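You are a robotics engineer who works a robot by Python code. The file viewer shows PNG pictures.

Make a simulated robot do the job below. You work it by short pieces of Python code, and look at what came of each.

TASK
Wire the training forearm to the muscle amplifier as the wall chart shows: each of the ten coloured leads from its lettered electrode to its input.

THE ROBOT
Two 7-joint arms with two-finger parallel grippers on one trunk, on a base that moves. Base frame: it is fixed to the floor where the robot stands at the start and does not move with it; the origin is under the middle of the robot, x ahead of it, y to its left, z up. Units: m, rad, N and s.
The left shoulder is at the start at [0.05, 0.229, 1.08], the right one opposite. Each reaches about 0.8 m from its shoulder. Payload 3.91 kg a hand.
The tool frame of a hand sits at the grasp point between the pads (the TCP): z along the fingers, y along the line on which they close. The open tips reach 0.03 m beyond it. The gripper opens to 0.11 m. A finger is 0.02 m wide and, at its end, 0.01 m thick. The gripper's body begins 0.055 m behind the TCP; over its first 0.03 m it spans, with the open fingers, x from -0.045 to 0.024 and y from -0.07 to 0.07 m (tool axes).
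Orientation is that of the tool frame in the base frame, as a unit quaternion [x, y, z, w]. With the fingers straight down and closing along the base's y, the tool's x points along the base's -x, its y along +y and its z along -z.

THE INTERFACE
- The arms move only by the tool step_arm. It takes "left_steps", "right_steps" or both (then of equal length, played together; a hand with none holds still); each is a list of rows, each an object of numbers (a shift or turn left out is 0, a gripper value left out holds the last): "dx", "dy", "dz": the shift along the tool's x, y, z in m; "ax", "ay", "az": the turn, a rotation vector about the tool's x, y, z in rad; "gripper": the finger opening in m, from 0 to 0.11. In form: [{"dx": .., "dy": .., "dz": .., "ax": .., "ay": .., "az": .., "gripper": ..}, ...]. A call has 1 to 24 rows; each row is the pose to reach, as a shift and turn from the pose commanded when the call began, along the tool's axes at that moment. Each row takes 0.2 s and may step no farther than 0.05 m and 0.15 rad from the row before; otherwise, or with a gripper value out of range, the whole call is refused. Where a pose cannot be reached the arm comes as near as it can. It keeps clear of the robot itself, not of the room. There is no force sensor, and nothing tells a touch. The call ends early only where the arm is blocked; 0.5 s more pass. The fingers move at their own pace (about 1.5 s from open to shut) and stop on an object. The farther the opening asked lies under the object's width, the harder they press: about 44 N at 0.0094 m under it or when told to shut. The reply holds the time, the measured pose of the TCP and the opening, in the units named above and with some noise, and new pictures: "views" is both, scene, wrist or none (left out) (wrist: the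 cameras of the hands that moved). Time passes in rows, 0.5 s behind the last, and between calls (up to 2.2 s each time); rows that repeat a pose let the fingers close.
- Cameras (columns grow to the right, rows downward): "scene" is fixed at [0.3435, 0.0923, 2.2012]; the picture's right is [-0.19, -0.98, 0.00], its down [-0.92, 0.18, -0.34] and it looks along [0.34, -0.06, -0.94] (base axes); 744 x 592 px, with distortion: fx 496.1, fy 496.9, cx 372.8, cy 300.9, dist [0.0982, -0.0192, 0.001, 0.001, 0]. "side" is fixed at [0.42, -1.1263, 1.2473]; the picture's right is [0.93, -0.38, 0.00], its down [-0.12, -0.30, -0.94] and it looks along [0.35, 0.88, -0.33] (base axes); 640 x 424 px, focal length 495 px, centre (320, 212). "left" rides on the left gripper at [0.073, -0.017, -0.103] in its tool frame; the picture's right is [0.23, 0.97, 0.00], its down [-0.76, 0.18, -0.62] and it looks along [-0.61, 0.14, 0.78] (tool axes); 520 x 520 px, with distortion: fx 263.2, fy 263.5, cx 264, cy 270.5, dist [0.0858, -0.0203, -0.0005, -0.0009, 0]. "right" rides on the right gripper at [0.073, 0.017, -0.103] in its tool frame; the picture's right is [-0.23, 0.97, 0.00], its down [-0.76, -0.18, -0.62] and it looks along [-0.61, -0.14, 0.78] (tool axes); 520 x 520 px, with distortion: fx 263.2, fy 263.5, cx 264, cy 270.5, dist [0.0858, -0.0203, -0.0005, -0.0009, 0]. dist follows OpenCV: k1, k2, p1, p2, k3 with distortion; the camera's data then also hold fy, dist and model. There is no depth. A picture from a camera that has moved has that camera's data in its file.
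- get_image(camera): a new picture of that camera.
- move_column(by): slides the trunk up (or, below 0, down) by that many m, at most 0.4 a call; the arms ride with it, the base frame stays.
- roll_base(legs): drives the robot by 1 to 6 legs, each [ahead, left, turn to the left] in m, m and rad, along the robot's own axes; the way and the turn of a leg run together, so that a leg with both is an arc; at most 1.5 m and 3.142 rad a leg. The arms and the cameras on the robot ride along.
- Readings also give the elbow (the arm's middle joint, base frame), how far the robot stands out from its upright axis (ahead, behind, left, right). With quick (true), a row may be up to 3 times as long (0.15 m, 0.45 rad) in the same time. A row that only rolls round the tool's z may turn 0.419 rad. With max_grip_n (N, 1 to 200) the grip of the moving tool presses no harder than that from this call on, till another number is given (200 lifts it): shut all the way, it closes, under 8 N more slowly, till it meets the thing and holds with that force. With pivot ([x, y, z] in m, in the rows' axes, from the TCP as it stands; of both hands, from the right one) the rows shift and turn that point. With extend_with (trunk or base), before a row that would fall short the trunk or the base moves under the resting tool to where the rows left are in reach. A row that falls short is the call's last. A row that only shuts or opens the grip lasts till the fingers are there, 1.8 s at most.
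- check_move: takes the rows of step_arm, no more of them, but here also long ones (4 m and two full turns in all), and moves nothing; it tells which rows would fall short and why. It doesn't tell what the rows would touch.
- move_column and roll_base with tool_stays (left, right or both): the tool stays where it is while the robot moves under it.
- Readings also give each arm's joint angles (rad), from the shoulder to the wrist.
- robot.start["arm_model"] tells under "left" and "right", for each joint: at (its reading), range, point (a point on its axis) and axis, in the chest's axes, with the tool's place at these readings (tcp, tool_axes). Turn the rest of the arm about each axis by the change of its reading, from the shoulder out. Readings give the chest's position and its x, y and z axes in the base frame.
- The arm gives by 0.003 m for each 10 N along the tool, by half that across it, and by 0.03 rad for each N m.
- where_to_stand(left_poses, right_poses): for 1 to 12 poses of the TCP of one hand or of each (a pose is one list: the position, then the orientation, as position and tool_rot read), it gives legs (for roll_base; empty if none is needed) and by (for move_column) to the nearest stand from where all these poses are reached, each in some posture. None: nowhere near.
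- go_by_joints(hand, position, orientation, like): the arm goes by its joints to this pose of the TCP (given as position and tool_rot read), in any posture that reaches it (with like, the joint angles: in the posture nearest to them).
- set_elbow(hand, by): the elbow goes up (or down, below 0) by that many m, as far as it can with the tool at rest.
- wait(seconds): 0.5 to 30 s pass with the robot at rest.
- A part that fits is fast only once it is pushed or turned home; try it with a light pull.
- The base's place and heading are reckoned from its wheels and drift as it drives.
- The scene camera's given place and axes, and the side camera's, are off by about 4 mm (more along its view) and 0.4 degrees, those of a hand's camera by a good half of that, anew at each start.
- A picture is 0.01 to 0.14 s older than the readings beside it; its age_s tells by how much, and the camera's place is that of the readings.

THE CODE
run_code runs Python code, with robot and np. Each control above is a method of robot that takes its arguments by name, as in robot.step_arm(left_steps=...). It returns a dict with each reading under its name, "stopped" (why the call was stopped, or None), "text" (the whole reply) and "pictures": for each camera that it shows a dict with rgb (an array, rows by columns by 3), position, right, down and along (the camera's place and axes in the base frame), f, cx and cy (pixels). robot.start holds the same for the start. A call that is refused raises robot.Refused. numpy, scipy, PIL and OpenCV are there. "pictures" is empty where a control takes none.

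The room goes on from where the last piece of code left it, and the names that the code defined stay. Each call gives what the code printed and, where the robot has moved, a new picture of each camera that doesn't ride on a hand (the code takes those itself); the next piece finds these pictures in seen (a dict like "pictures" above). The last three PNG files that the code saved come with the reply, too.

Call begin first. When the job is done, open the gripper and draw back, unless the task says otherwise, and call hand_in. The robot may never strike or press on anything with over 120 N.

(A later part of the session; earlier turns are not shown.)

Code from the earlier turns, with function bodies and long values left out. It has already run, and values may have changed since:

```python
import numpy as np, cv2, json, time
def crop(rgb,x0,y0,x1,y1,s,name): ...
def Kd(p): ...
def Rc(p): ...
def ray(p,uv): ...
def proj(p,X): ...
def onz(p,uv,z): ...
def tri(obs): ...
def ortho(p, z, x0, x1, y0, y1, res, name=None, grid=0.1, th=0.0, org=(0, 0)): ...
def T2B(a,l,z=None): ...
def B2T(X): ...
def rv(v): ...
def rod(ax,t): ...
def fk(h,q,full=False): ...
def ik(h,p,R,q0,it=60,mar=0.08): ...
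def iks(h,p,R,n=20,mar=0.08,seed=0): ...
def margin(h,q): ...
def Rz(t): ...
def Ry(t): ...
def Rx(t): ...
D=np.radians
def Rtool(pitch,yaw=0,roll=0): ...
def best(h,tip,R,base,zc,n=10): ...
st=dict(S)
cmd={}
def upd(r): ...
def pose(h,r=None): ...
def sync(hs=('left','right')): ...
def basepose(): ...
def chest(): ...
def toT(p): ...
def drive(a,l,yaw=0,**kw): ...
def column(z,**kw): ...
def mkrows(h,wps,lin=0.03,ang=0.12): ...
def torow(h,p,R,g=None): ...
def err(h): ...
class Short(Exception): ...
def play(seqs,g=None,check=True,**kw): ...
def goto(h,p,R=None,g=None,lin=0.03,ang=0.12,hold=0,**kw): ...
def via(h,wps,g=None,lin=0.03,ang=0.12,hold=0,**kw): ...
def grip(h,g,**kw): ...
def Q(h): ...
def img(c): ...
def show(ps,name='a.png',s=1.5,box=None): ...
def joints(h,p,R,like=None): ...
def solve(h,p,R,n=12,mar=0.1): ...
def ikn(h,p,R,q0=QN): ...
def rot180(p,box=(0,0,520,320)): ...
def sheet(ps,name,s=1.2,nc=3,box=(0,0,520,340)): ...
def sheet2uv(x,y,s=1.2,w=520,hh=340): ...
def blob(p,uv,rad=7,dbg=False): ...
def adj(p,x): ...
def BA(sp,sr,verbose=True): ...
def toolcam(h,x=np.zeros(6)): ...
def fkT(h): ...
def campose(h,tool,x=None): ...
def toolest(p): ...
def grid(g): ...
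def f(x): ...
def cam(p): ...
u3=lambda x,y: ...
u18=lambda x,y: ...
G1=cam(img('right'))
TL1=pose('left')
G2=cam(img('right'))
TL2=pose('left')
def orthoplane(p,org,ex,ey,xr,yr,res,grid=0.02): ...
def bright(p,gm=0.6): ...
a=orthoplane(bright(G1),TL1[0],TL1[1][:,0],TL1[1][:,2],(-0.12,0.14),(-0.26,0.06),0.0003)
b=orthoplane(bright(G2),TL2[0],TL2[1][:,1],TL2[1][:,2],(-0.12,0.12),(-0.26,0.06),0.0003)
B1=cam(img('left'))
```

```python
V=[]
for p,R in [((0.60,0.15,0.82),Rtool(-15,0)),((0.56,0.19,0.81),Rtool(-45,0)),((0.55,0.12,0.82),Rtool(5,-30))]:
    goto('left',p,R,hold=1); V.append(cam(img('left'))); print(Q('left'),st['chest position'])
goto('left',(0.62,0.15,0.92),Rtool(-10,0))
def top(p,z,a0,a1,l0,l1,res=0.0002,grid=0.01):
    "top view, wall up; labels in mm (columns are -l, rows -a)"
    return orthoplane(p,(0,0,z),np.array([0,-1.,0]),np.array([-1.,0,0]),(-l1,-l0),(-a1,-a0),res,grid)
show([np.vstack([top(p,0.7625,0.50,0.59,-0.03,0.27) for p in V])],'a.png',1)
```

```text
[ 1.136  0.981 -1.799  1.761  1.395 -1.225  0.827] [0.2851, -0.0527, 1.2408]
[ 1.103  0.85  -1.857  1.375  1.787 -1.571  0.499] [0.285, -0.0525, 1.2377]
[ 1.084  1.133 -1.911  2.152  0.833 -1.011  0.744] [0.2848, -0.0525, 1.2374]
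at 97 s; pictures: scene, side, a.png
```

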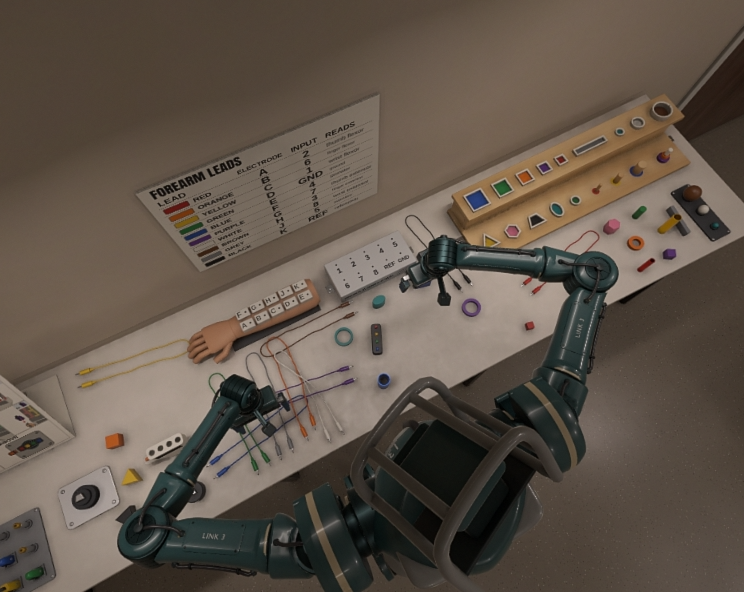

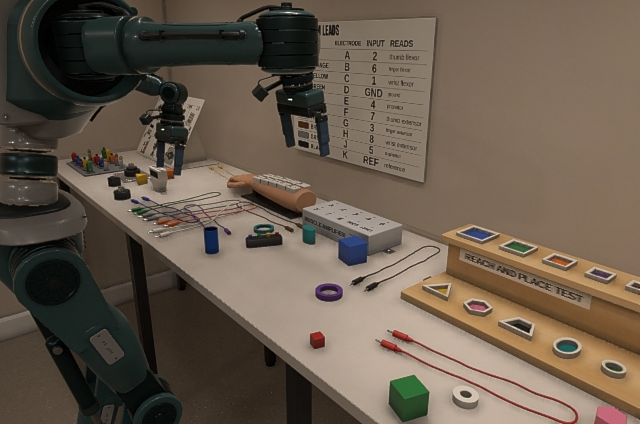

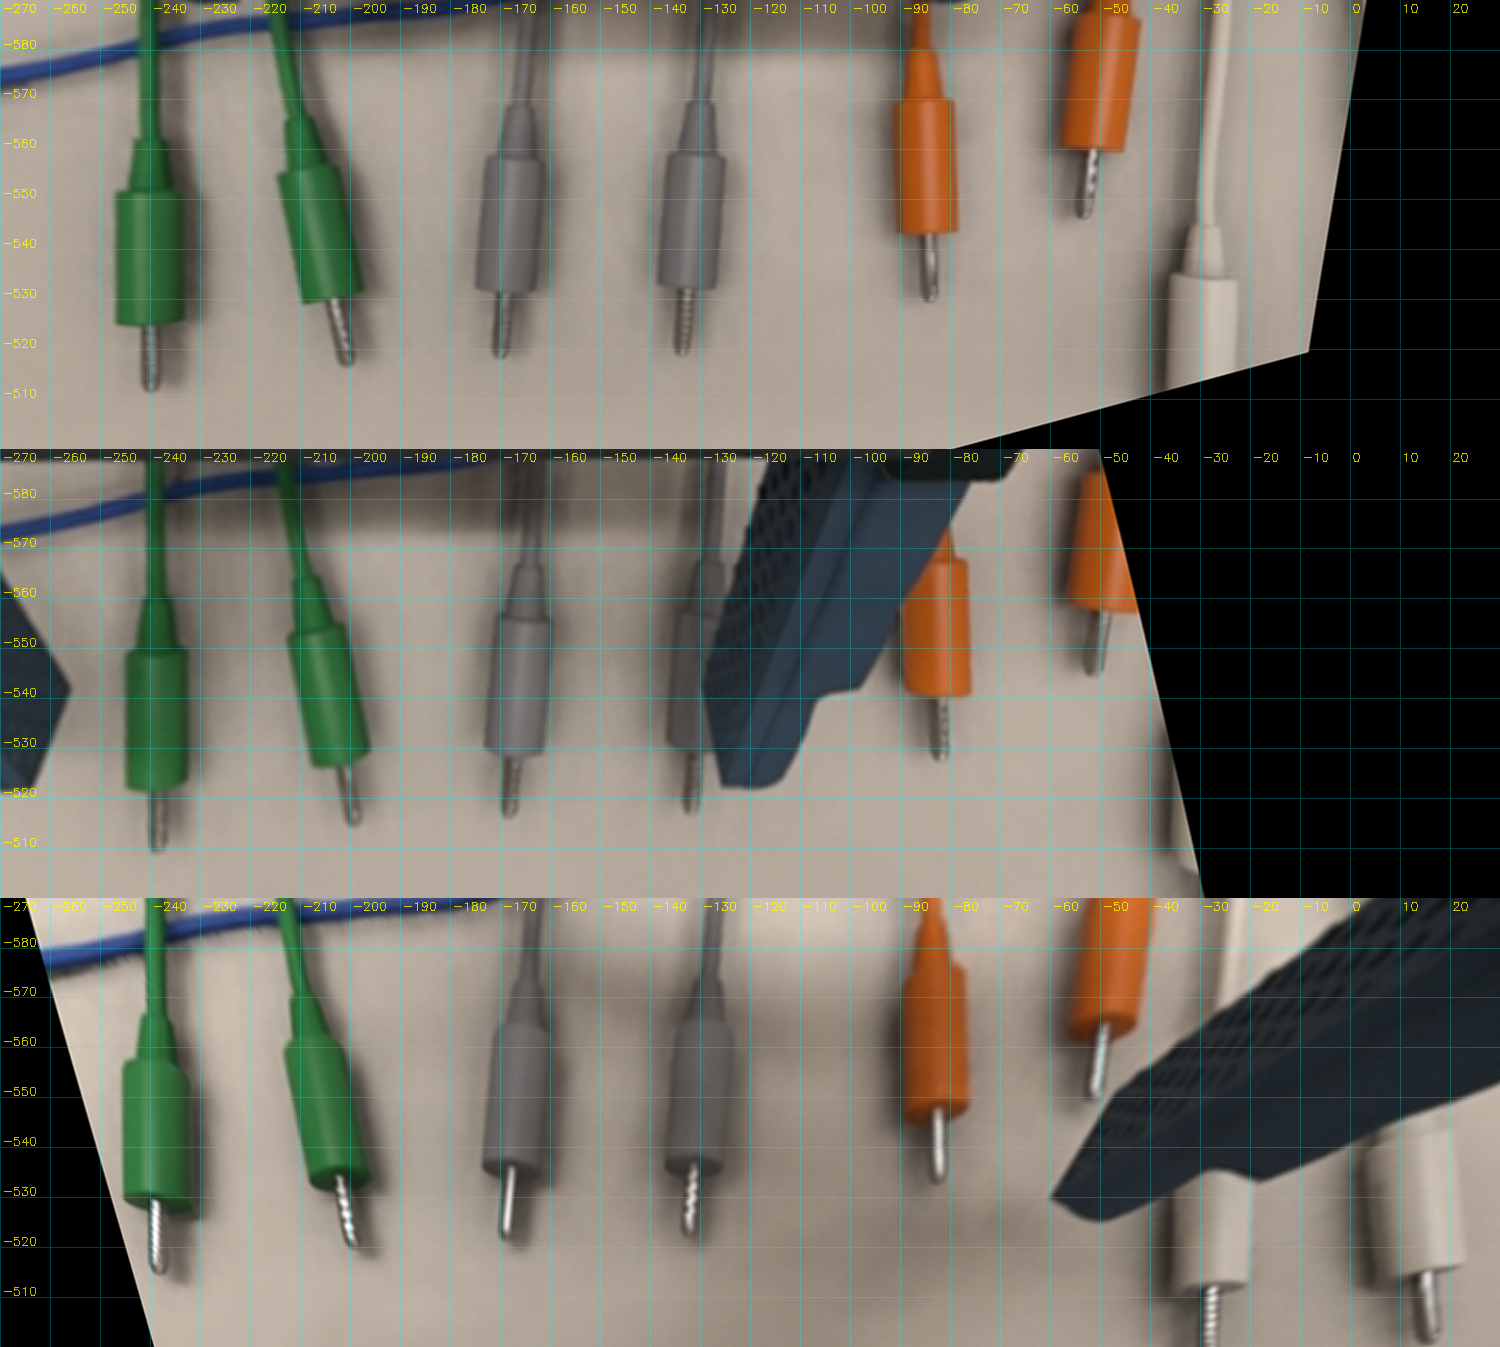

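```python
from scipy.optimize import minimize
from scipy.ndimage import map_coordinates
PL=dict(rb=0.006,Lb=0.026,rp=0.00175,Lp=0.0135,rc0=0.004,rc1=0.0025,Lc=0.010)
def hull_pts(p,c0,r0,c1,r1,n=24):
    u=c1-c0; u=u/np.linalg.norm(u); e1=np.cross(u,c0-p['position']); e1/=np.linalg.norm(e1); e2=np.cross(u,e1)
    t=np.arange(n)*2*np.pi/n; circ=np.cos(t)[:,None]*e1+np.sin(t)[:,None]*e2
    uv=proj(p,np.vstack([c0+r0*circ,c1+r1*circ])).astype(np.float32)
    return cv2.convexHull(uv).reshape(-1,2)
def contour_samples(hp,n=80):
    hp=np.vstack([hp,hp[:1]]).astype(float); d=np.linalg.norm(np.diff(hp,axis=0),axis=1); s=np.r_[0,np.cumsum(d)]
    t=(np.arange(n)+.5)/n*s[-1]; i=np.searchsorted(s,t)-1
    pt=hp[i]+(hp[i+1]-hp[i])*((t-s[i])/np.maximum(d[i],1e-9))[:,None]; tg=(hp[i+1]-hp[i])/np.maximum(d[i],1e-9)[:,None]
    return pt,np.c_[tg[:,1],-tg[:,0]]
def prep(p):
    if 'sm' not in p: p['sm']=cv2.GaussianBlur(np.sqrt(p['rgb'].astype(np.float32)/255)*255,(0,0),0.6)
    return p['sm']
def samp(p,uv):
    return cv2.remap(prep(p),uv[:,0].astype(np.float32)[None],uv[:,1].astype(np.float32)[None],cv2.INTER_CUBIC,borderMode=cv2.BORDER_REPLICATE)[0]
def edge_score(p,hp,d=0.7,n=80):
    pt,nr=contour_samples(hp,n); g=np.linalg.norm(samp(p,pt+d*nr)-samp(p,pt-d*nr),axis=1)
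    return np.sqrt(g+2).mean()
def udir(yaw,pit=0): return np.array([np.cos(yaw)*np.cos(pit),np.sin(yaw)*np.cos(pit),np.sin(pit)])
def plug_hulls(p,s,u,pl=PL):
    return [hull_pts(p,s,pl['rb'],s-u*pl['Lb'],pl['rb']),hull_pts(p,s,pl['rp'],s+u*pl['Lp'],pl['rp']*.8),hull_pts(p,s-u*pl['Lb'],pl['rc0'],s-u*(pl['Lb']+pl['Lc']),pl['rc1'])]
def plug_score(p,s,u,pl=PL,d=0.7):
    return edge_score(p,hull_pts(p,s,pl['rb'],s-u*pl['Lb'],pl['rb']),d)
def draw_plug(p,s,u,sc=6,R_=45,pl=PL,extra=[],ctr=None):
    c=proj(p,s-u*0.008 if ctr is None else ctr); x0,y0=int(c[0])-R_,int(c[1])-R_
    M=np.array([[sc,0,-(x0-.5)*sc-.5],[0,sc,-(y0-.5)*sc-.5]],float)
    im=cv2.warpAffine(bright(p,0.8)['rgb'],M,(2*R_*sc,2*R_*sc),flags=cv2.INTER_CUBIC)
    for hp in plug_hulls(p,s,u,pl): cv2.polylines(im,[np.int32((hp@M[:,:2].T+M[:,2])*16)],True,(0,255,255),1,cv2.LINE_AA,4)
    for uv in extra: cv2.drawMarker(im,tuple(np.int32(M[:,:2]@uv+M[:,2])),(255,0,0),0,12,1)
    return np.ascontiguousarray(im[::-1,::-1])
def nm(f,x0,step,it=2,maxfev=600):
    x=np.array(x0,float); step=np.array(step,float)
    for k in range(it):
        r=minimize(lambda y:f(x+y*step),np.zeros(len(x)),method='Nelder-Mead',options=dict(initial_simplex=np.vstack([np.zeros(len(x)),np.eye(len(x))]),xatol=0.02,fatol=1e-4,maxfev=maxfev)); x=x+r.x*step
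    return x,r.fun
t=time.time(); ims=[]
for s0,yw in [((0.524,0.240,0.767),180),((0.529,0.203,0.767),192),((0.531,0.169,0.767),175),((0.543,0.084,0.767),181)]:
    x=np.r_[s0,D(yw),0.006,0.026]
    for d in (2,0.7):
        x,fv=nm(lambda x:-sum(plug_score(p,x[:3],udir(x[3]),dict(PL,rb=x[4],Lb=x[5]),d) for p in V),x,[.001,.001,.001,.03,.0003,.0005])
    print(x*1000,fv); ims.append(np.vstack([draw_plug(p,x[:3],udir(x[3]),4,pl=dict(PL,rb=x[4],Lb=x[5])) for p in V]))
print(time.time()-t); show(ims,'a.png',1)
```

```text
[ 526.4855  235.6499  768.8416 3145.4959    5.3315   24.9941] -16.814939498901367
[ 531.0948  200.0938  769.1711 3345.4962    5.5797   24.8073] -18.177684783935547
[ 532.7361  167.2124  769.7619 3066.9477    5.6924   25.0133] -13.635326385498047
[ 543.7563   86.6806  770.7545 3159.0807    5.5559   24.8357] -17.24825668334961
6.4511802196502686
at 97 s; pictures: a.png
```

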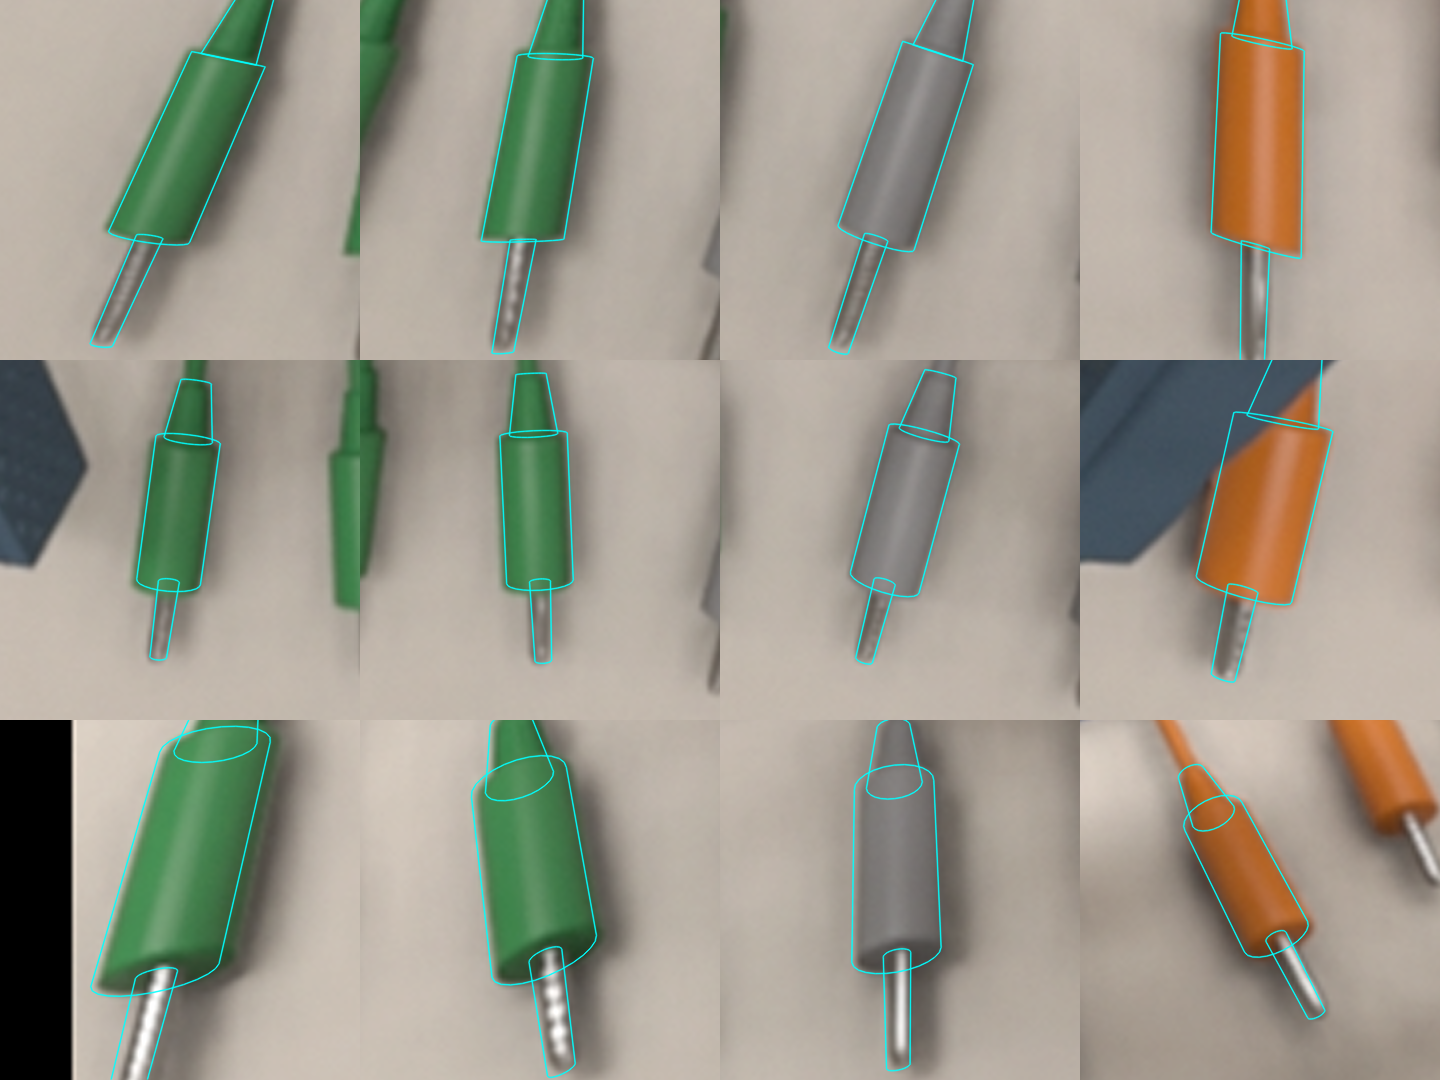

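```python
PL.update(rb=0.0057,Lb=0.025,Lp=0.0135); ZT=0.7638; ZP=ZT+0.0057
goto('left',(0.80,0.105,0.85),Rtool(0,0),g=0.06,hold=1); V1=cam(img('left')); print(Q('left'),st['chest position'])
goto('left',(0.82,0.06,0.85),Rtool(0,-40),hold=1); V2=cam(img('left'))
show([np.vstack([top(p,ZT+0.003,0.76,0.87,-0.02,0.2,res=0.0002) for p in (V1,V2)])],'a.png',1)
```

```text
[ 1.239  0.593 -1.67   1.18   1.415 -1.208  0.634] [0.285, -0.0512, 1.2401]
at 101 s; pictures: scene, side, a.png
```

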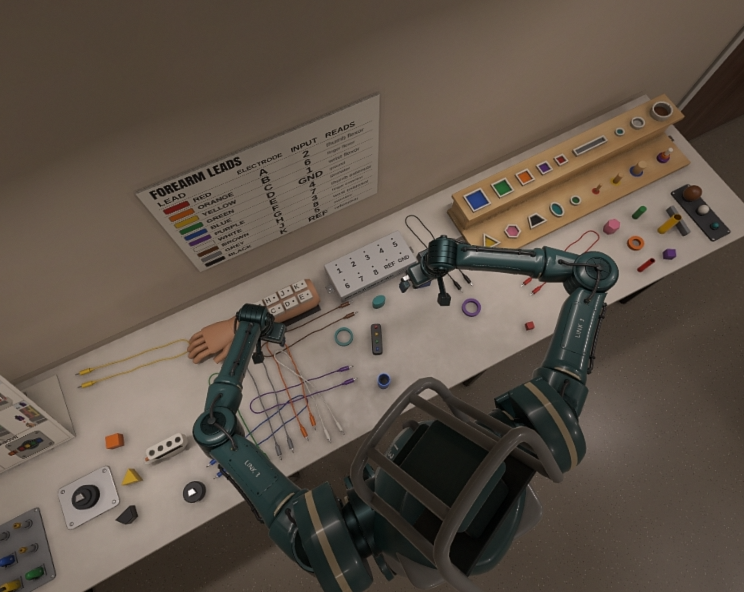

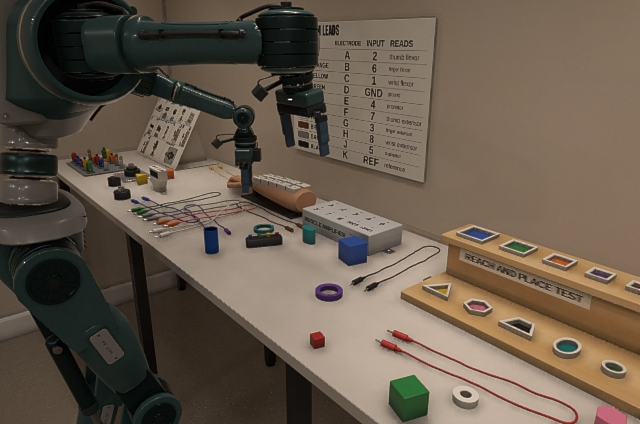

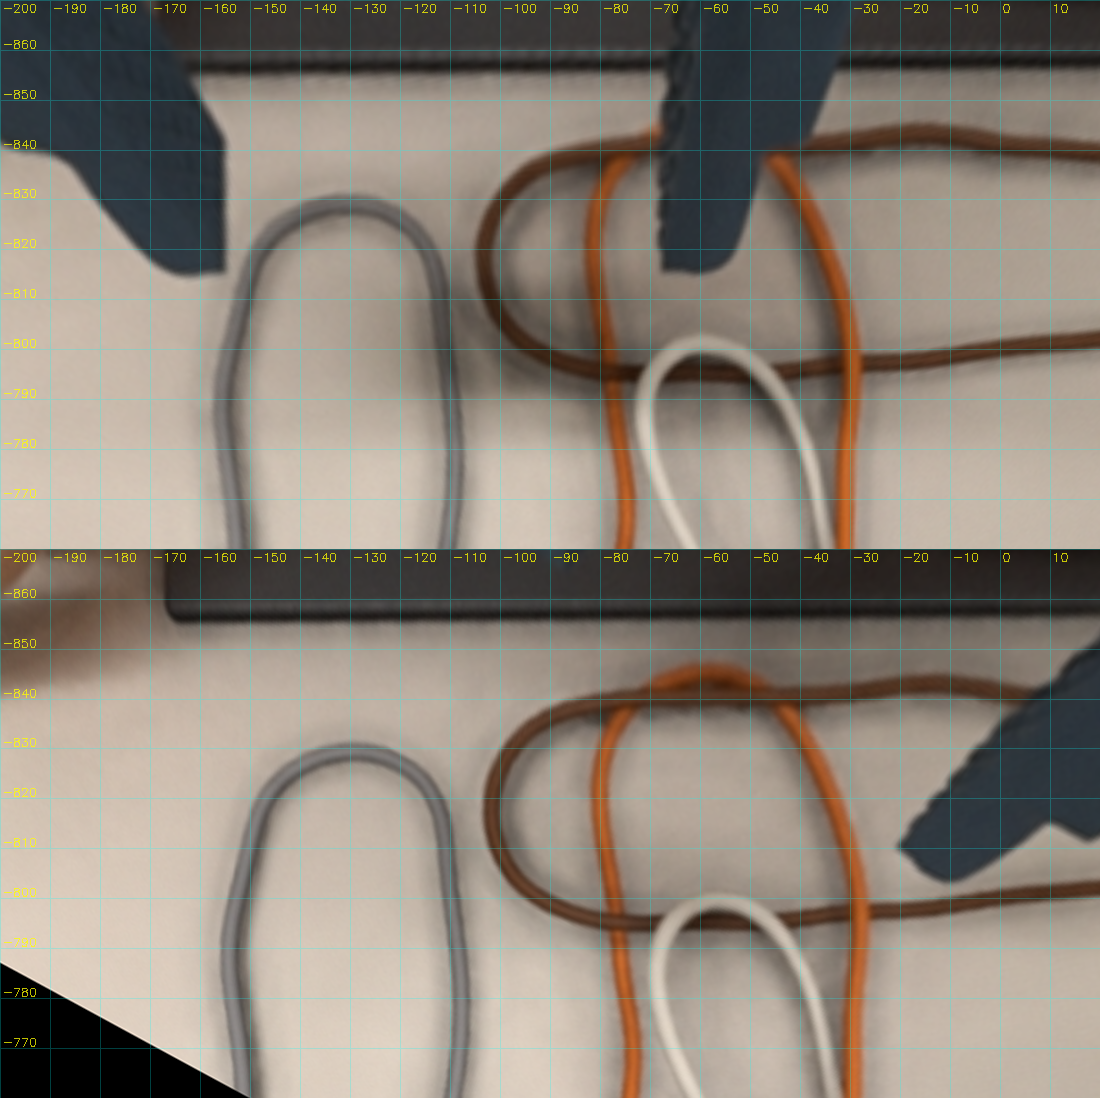

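```python
def tipto(tip,R): return np.array(tip)-0.03*R[:,2]
def settle(h,p,R=None,tol=0.0012,n=2):
    "go there, then trim by the reading"
    R=cmd[h][1] if R is None else R
    goto(h,p,R,hold=1)
Rg=Rtool(0,-8)
goto('left',tipto((0.80,0.1535,0.80),Rg),Rg,g=0.018,hold=1)
goto('left',tipto((0.80,0.1535,ZT+0.004),Rg),lin=0.015,hold=1); print(err('left'))
goto('left',tipto((0.80,0.1535,ZT-0.0005),Rg),lin=0.003,hold=1); print(err('left'))
A1=img('left')
grip('left',0.0,max_grip_n=15); print(st['left_width'])
goto('left',tipto((0.805,0.15,ZT+0.03),Rg),lin=0.01,hold=1); print(st['left_width'])
A2=img('left')
show([rot180(A1),rot180(A2)],'a.png',1.8)
```

```text
(array([0.0002, 0.0002, 0.0005]), array([-0.0024, -0.0015,  0.0011]))
(array([ 0.0009, -0.    ,  0.0003]), array([-0.0024, -0.0015,  0.0011]))
0.0
0.0
at 111 s; pictures: scene, side, a.png
```

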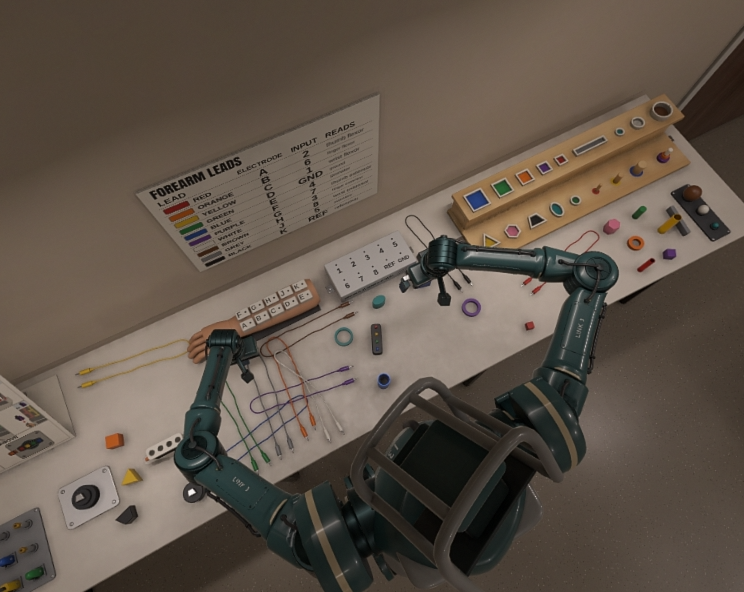

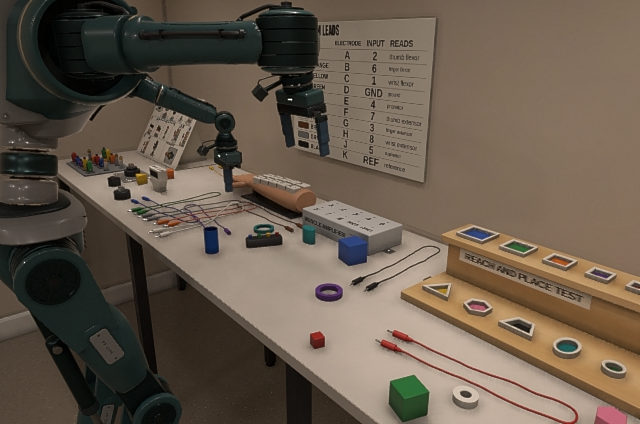

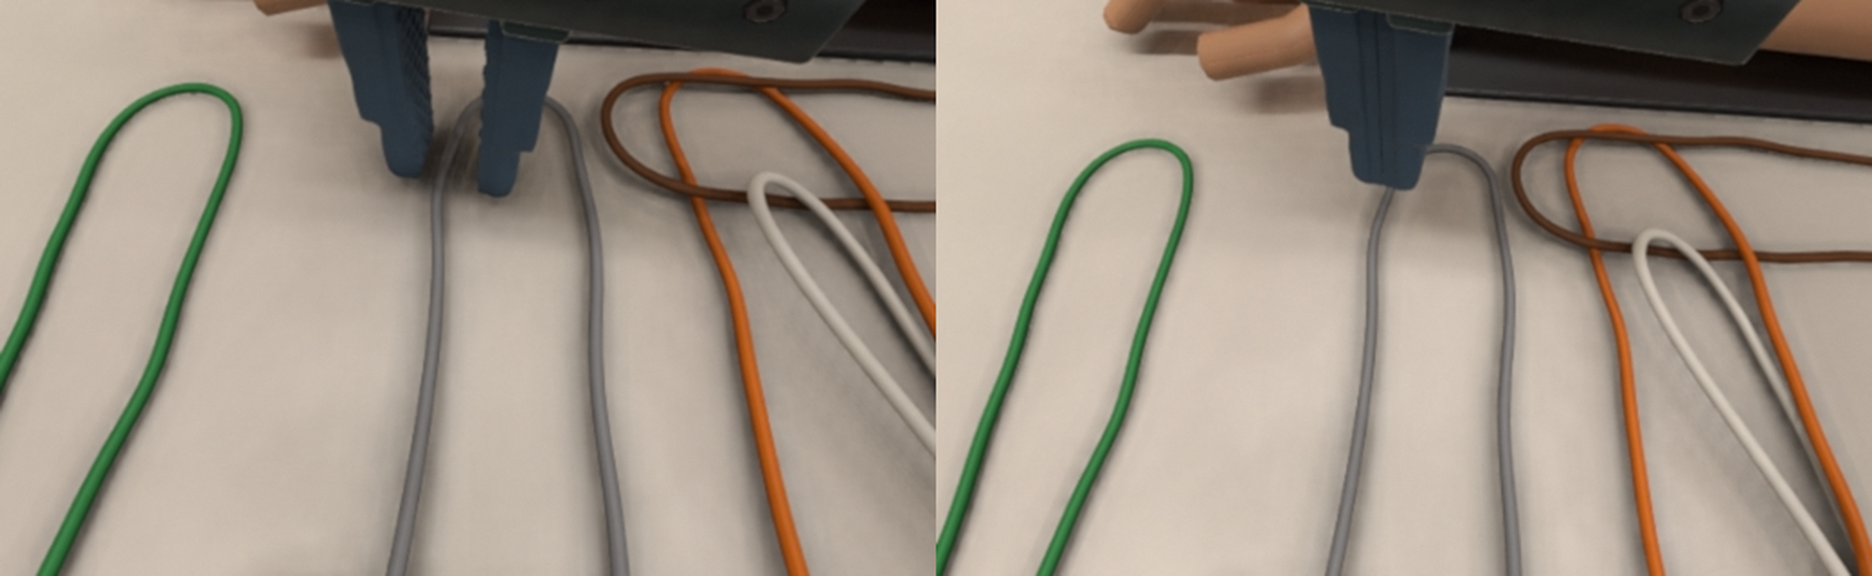

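```python
goto('left',tipto((0.80,0.1535,ZT+0.01),Rg),Rg,g=0.018,hold=2)
def shift(a,b,box):
    x0,y0,x1,y1=box
    A=cv2.GaussianBlur(a['rgb'].mean(2).astype(np.float32),(0,0),1)[y0:y1,x0:x1];B=cv2.GaussianBlur(b['rgb'].mean(2).astype(np.float32),(0,0),1)[y0:y1,x0:x1]
    M=np.eye(2,3,dtype=np.float32); cv2.findTransformECC(A,B,M,cv2.MOTION_TRANSLATION); return M[:,2]
ref=None
for dz in (0.002,0,-0.001,-0.002,-0.003,-0.004,-0.005,-0.006):
    goto('left',tipto((0.80,0.1535,ZT+dz),Rg),lin=0.004,hold=1); p=img('left'); ref=ref or p
    e=toolest(p)[0]-cmd['left'][0]
    print(dz,e*1000,shift(ref,p,(370,235,430,290)))
    if e[2]>0.002: break
show([rot180(p)],'a.png',2)
```

```text
0.002 [-0.2659  0.4091  0.2246] [-0.  0.]
0 [ 0.0108  0.1209 -0.738 ] [1.0619 2.1092]
-0.001 [ 0.9374  0.2661 -0.5233] [1.5104 2.9622]
-0.002 [ 0.5893  1.1684 -0.6011] [2.2287 3.8382]
-0.003 [ 0.1334  0.7835 -0.3888] [2.7447 5.5253]
-0.004 [0.0905 0.5265 0.6098] [2.9025 5.4193]
-0.005 [0.0766 0.4839 1.6107] [3.2079 5.34  ]
-0.006 [0.0451 0.3922 2.5783] [3.2559 5.3242]
at 116 s; pictures: scene, side, a.png
```

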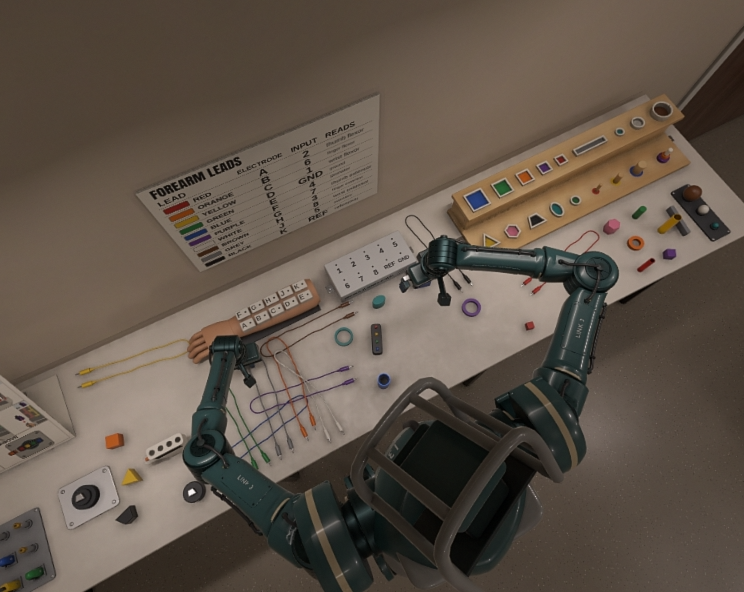

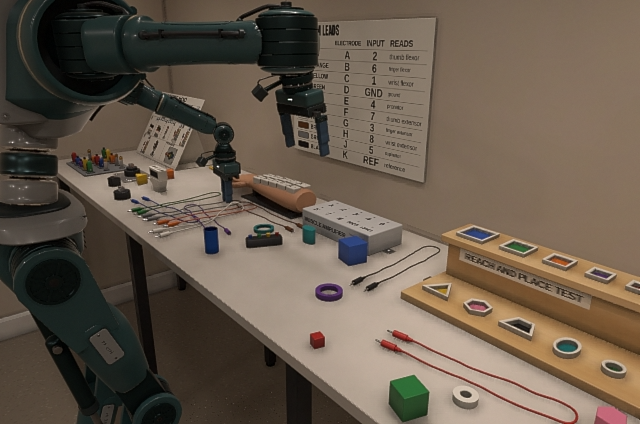

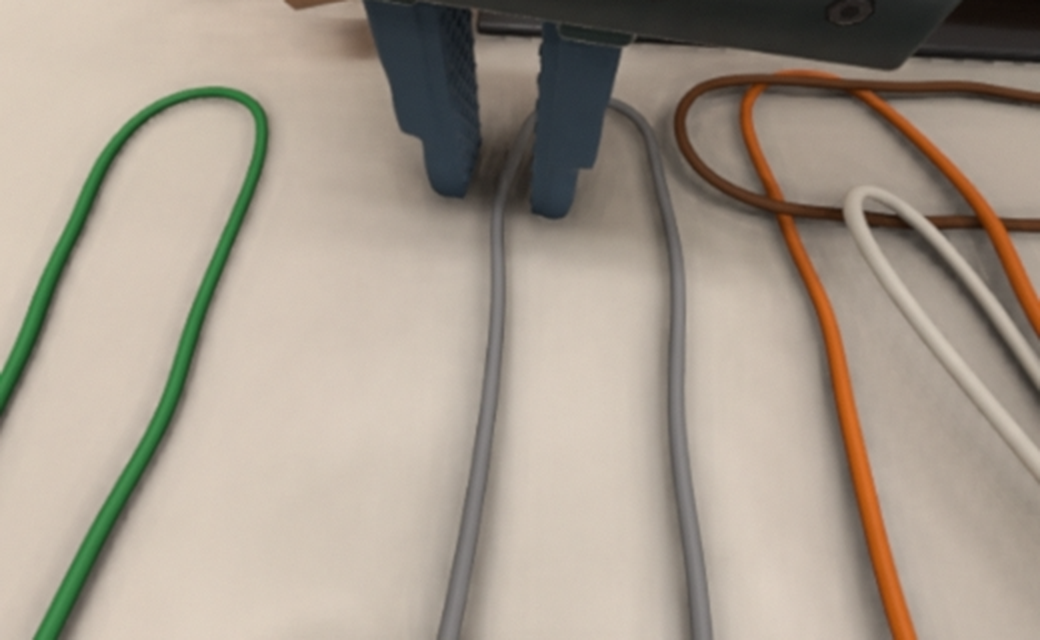

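```python
goto('left',tipto((0.80,0.1535,ZT-0.0032),Rg),lin=0.003,hold=1); print(err('left'))
grip('left',0.0,max_grip_n=15); print(st['left_width'])
goto('left',tipto((0.805,0.15,ZT+0.04),Rg),lin=0.01,hold=1); print(st['left_width'])
A2=img('left')
show([rot180(A2)],'a.png',2)
```

```text
(array([ 0.0001,  0.0003, -0.0011]), array([0.    , 0.    , 0.0011]))
0.0028
0.0028
at 119 s; pictures: scene, side, a.png
```

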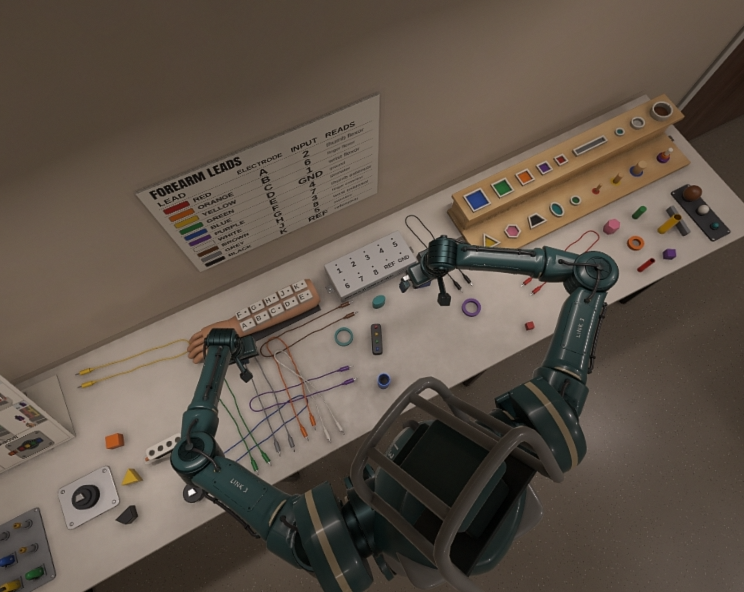

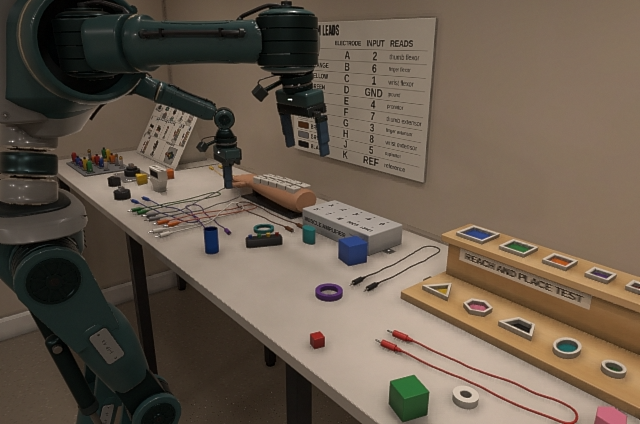

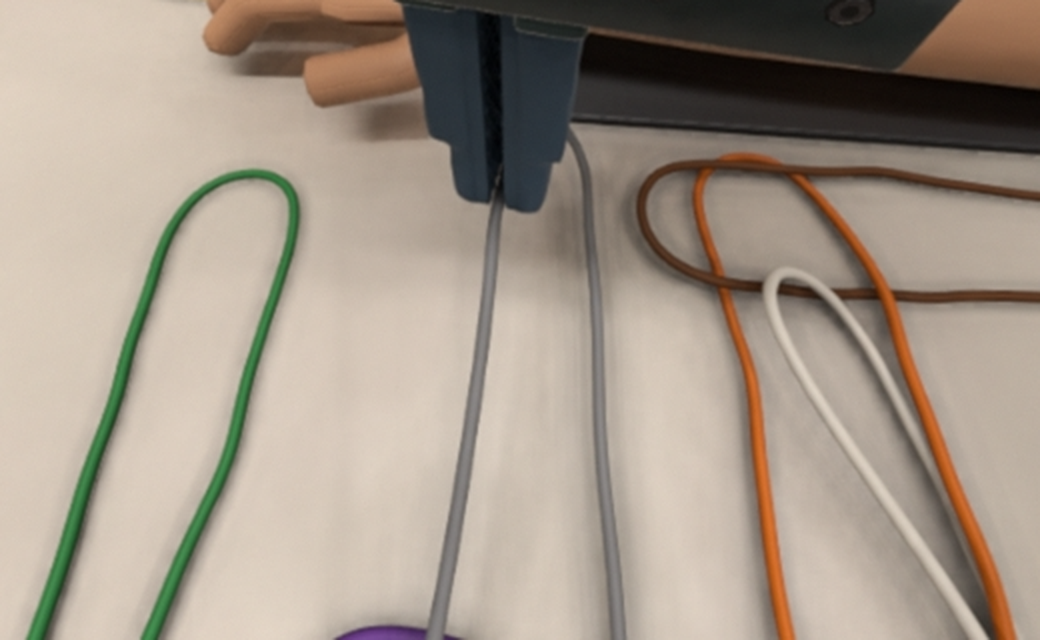

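```python
goto('right',(0.63,-0.05,0.93),Rtool(20,75),g=0.11,hold=1); print(Q('right'))
W=[]
W.append(img('right'))
for tip in [(0.835,0.145,0.86),(0.87,0.145,0.88),(0.90,0.145,0.89)]:
    goto('left',tipto(tip,Rg),lin=0.008,hold=1); W.append(img('right')); print(st['left_width'])
sheet(W,'a.png',1.7,nc=2,box=(0,0,520,310))
```

```text
[ 1.337  0.197 -1.754  1.765  1.182 -1.065  0.339]
0.0028
0.0028
0.0028
at 127 s; pictures: scene, side, a.png
```

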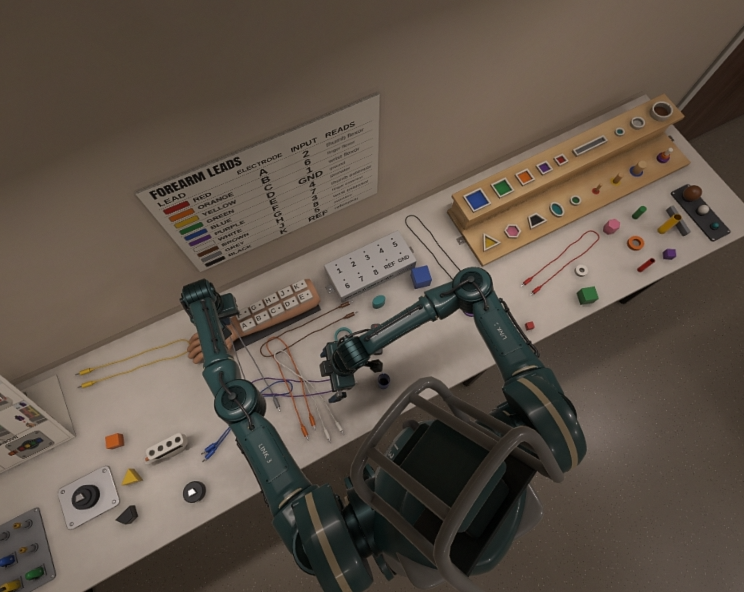

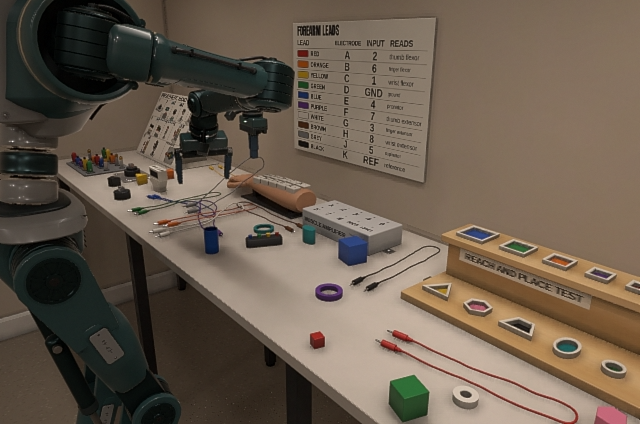

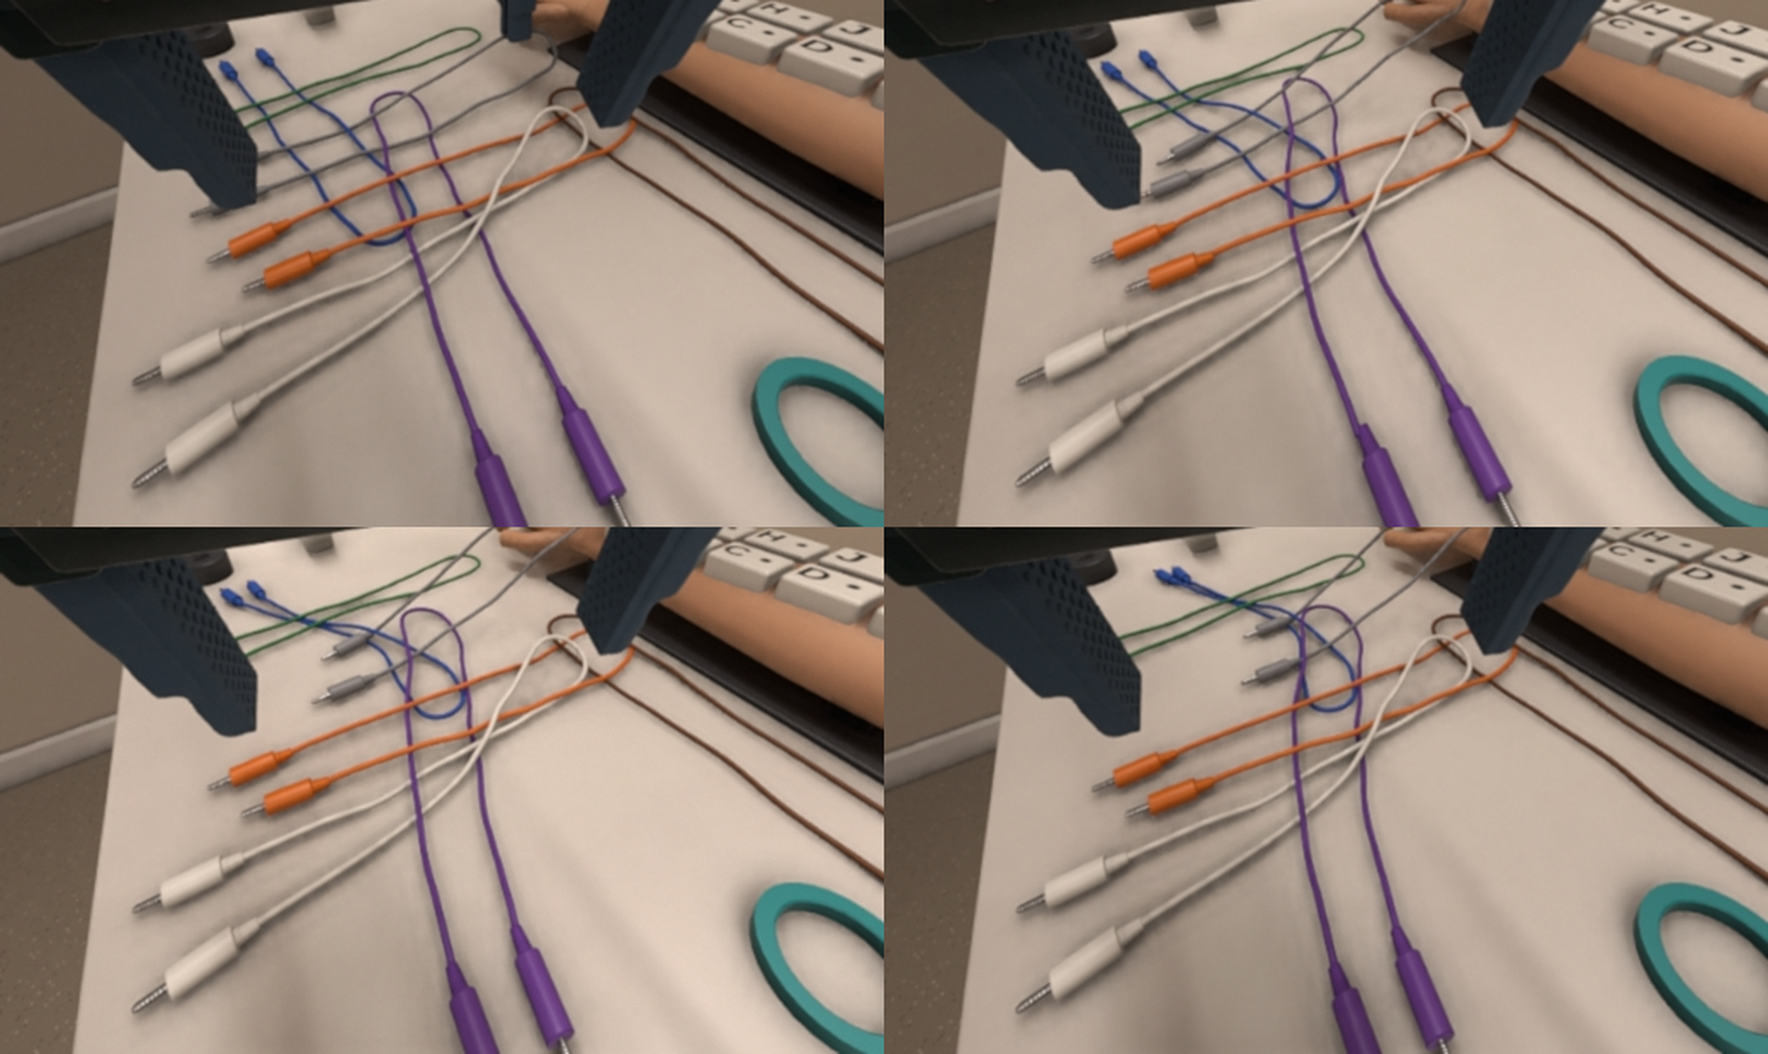

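```python
W=[]
for tip in [(0.885,0.145,0.93),(0.86,0.145,0.98),(0.82,0.145,1.03),(0.78,0.145,1.07)]:
    goto('left',tipto(tip,Rg),lin=0.01,hold=1); W.append(img('right')); print(st['left_width'])
sheet(W,'a.png',3,nc=2,box=(140,150,420,320))
```

```text
0.0028
0.0028
0.0028
0.0028
at 134 s; pictures: scene, side, a.png
```

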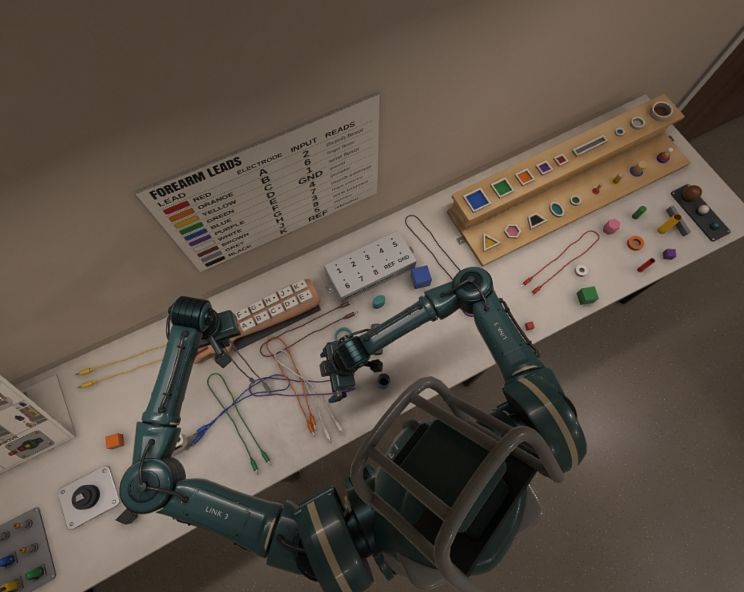

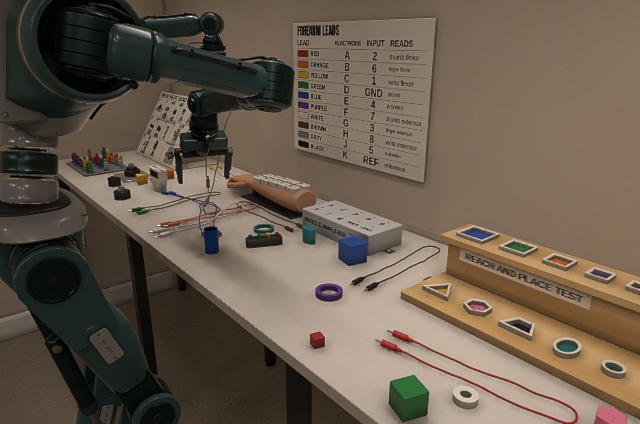

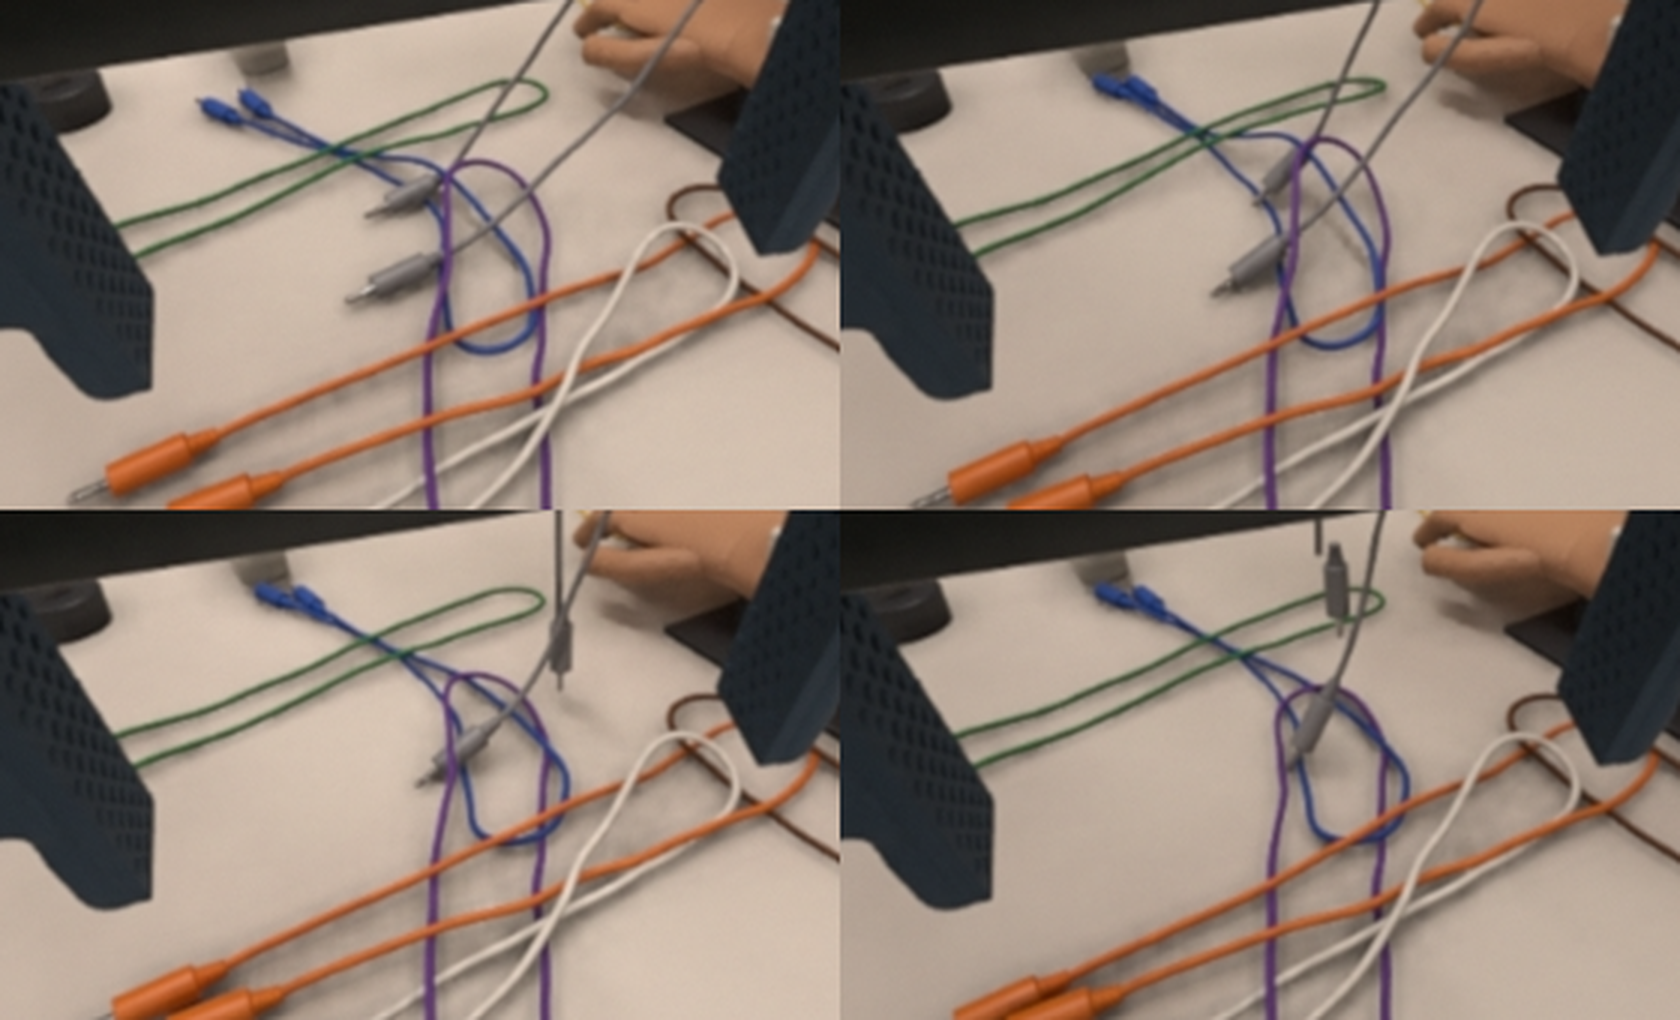

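```python
goto('left',tipto((0.74,0.145,1.125),Rg),lin=0.01,hold=1)
goto('left',tipto((0.56,0.15,1.125),Rg),lin=0.012,hold=8); print(Q('left'))
W=[img('right')]
goto('left',tipto((0.56,0.15,1.09),Rg),lin=0.008,hold=2);W.append(img('right'))
sheet(W,'a.png',1.7,nc=2,box=(0,0,520,310))
```

```text
[ 1.808  1.325 -1.4    2.327  1.895 -1.817  0.909]
at 146 s; pictures: scene, side, a.png
```

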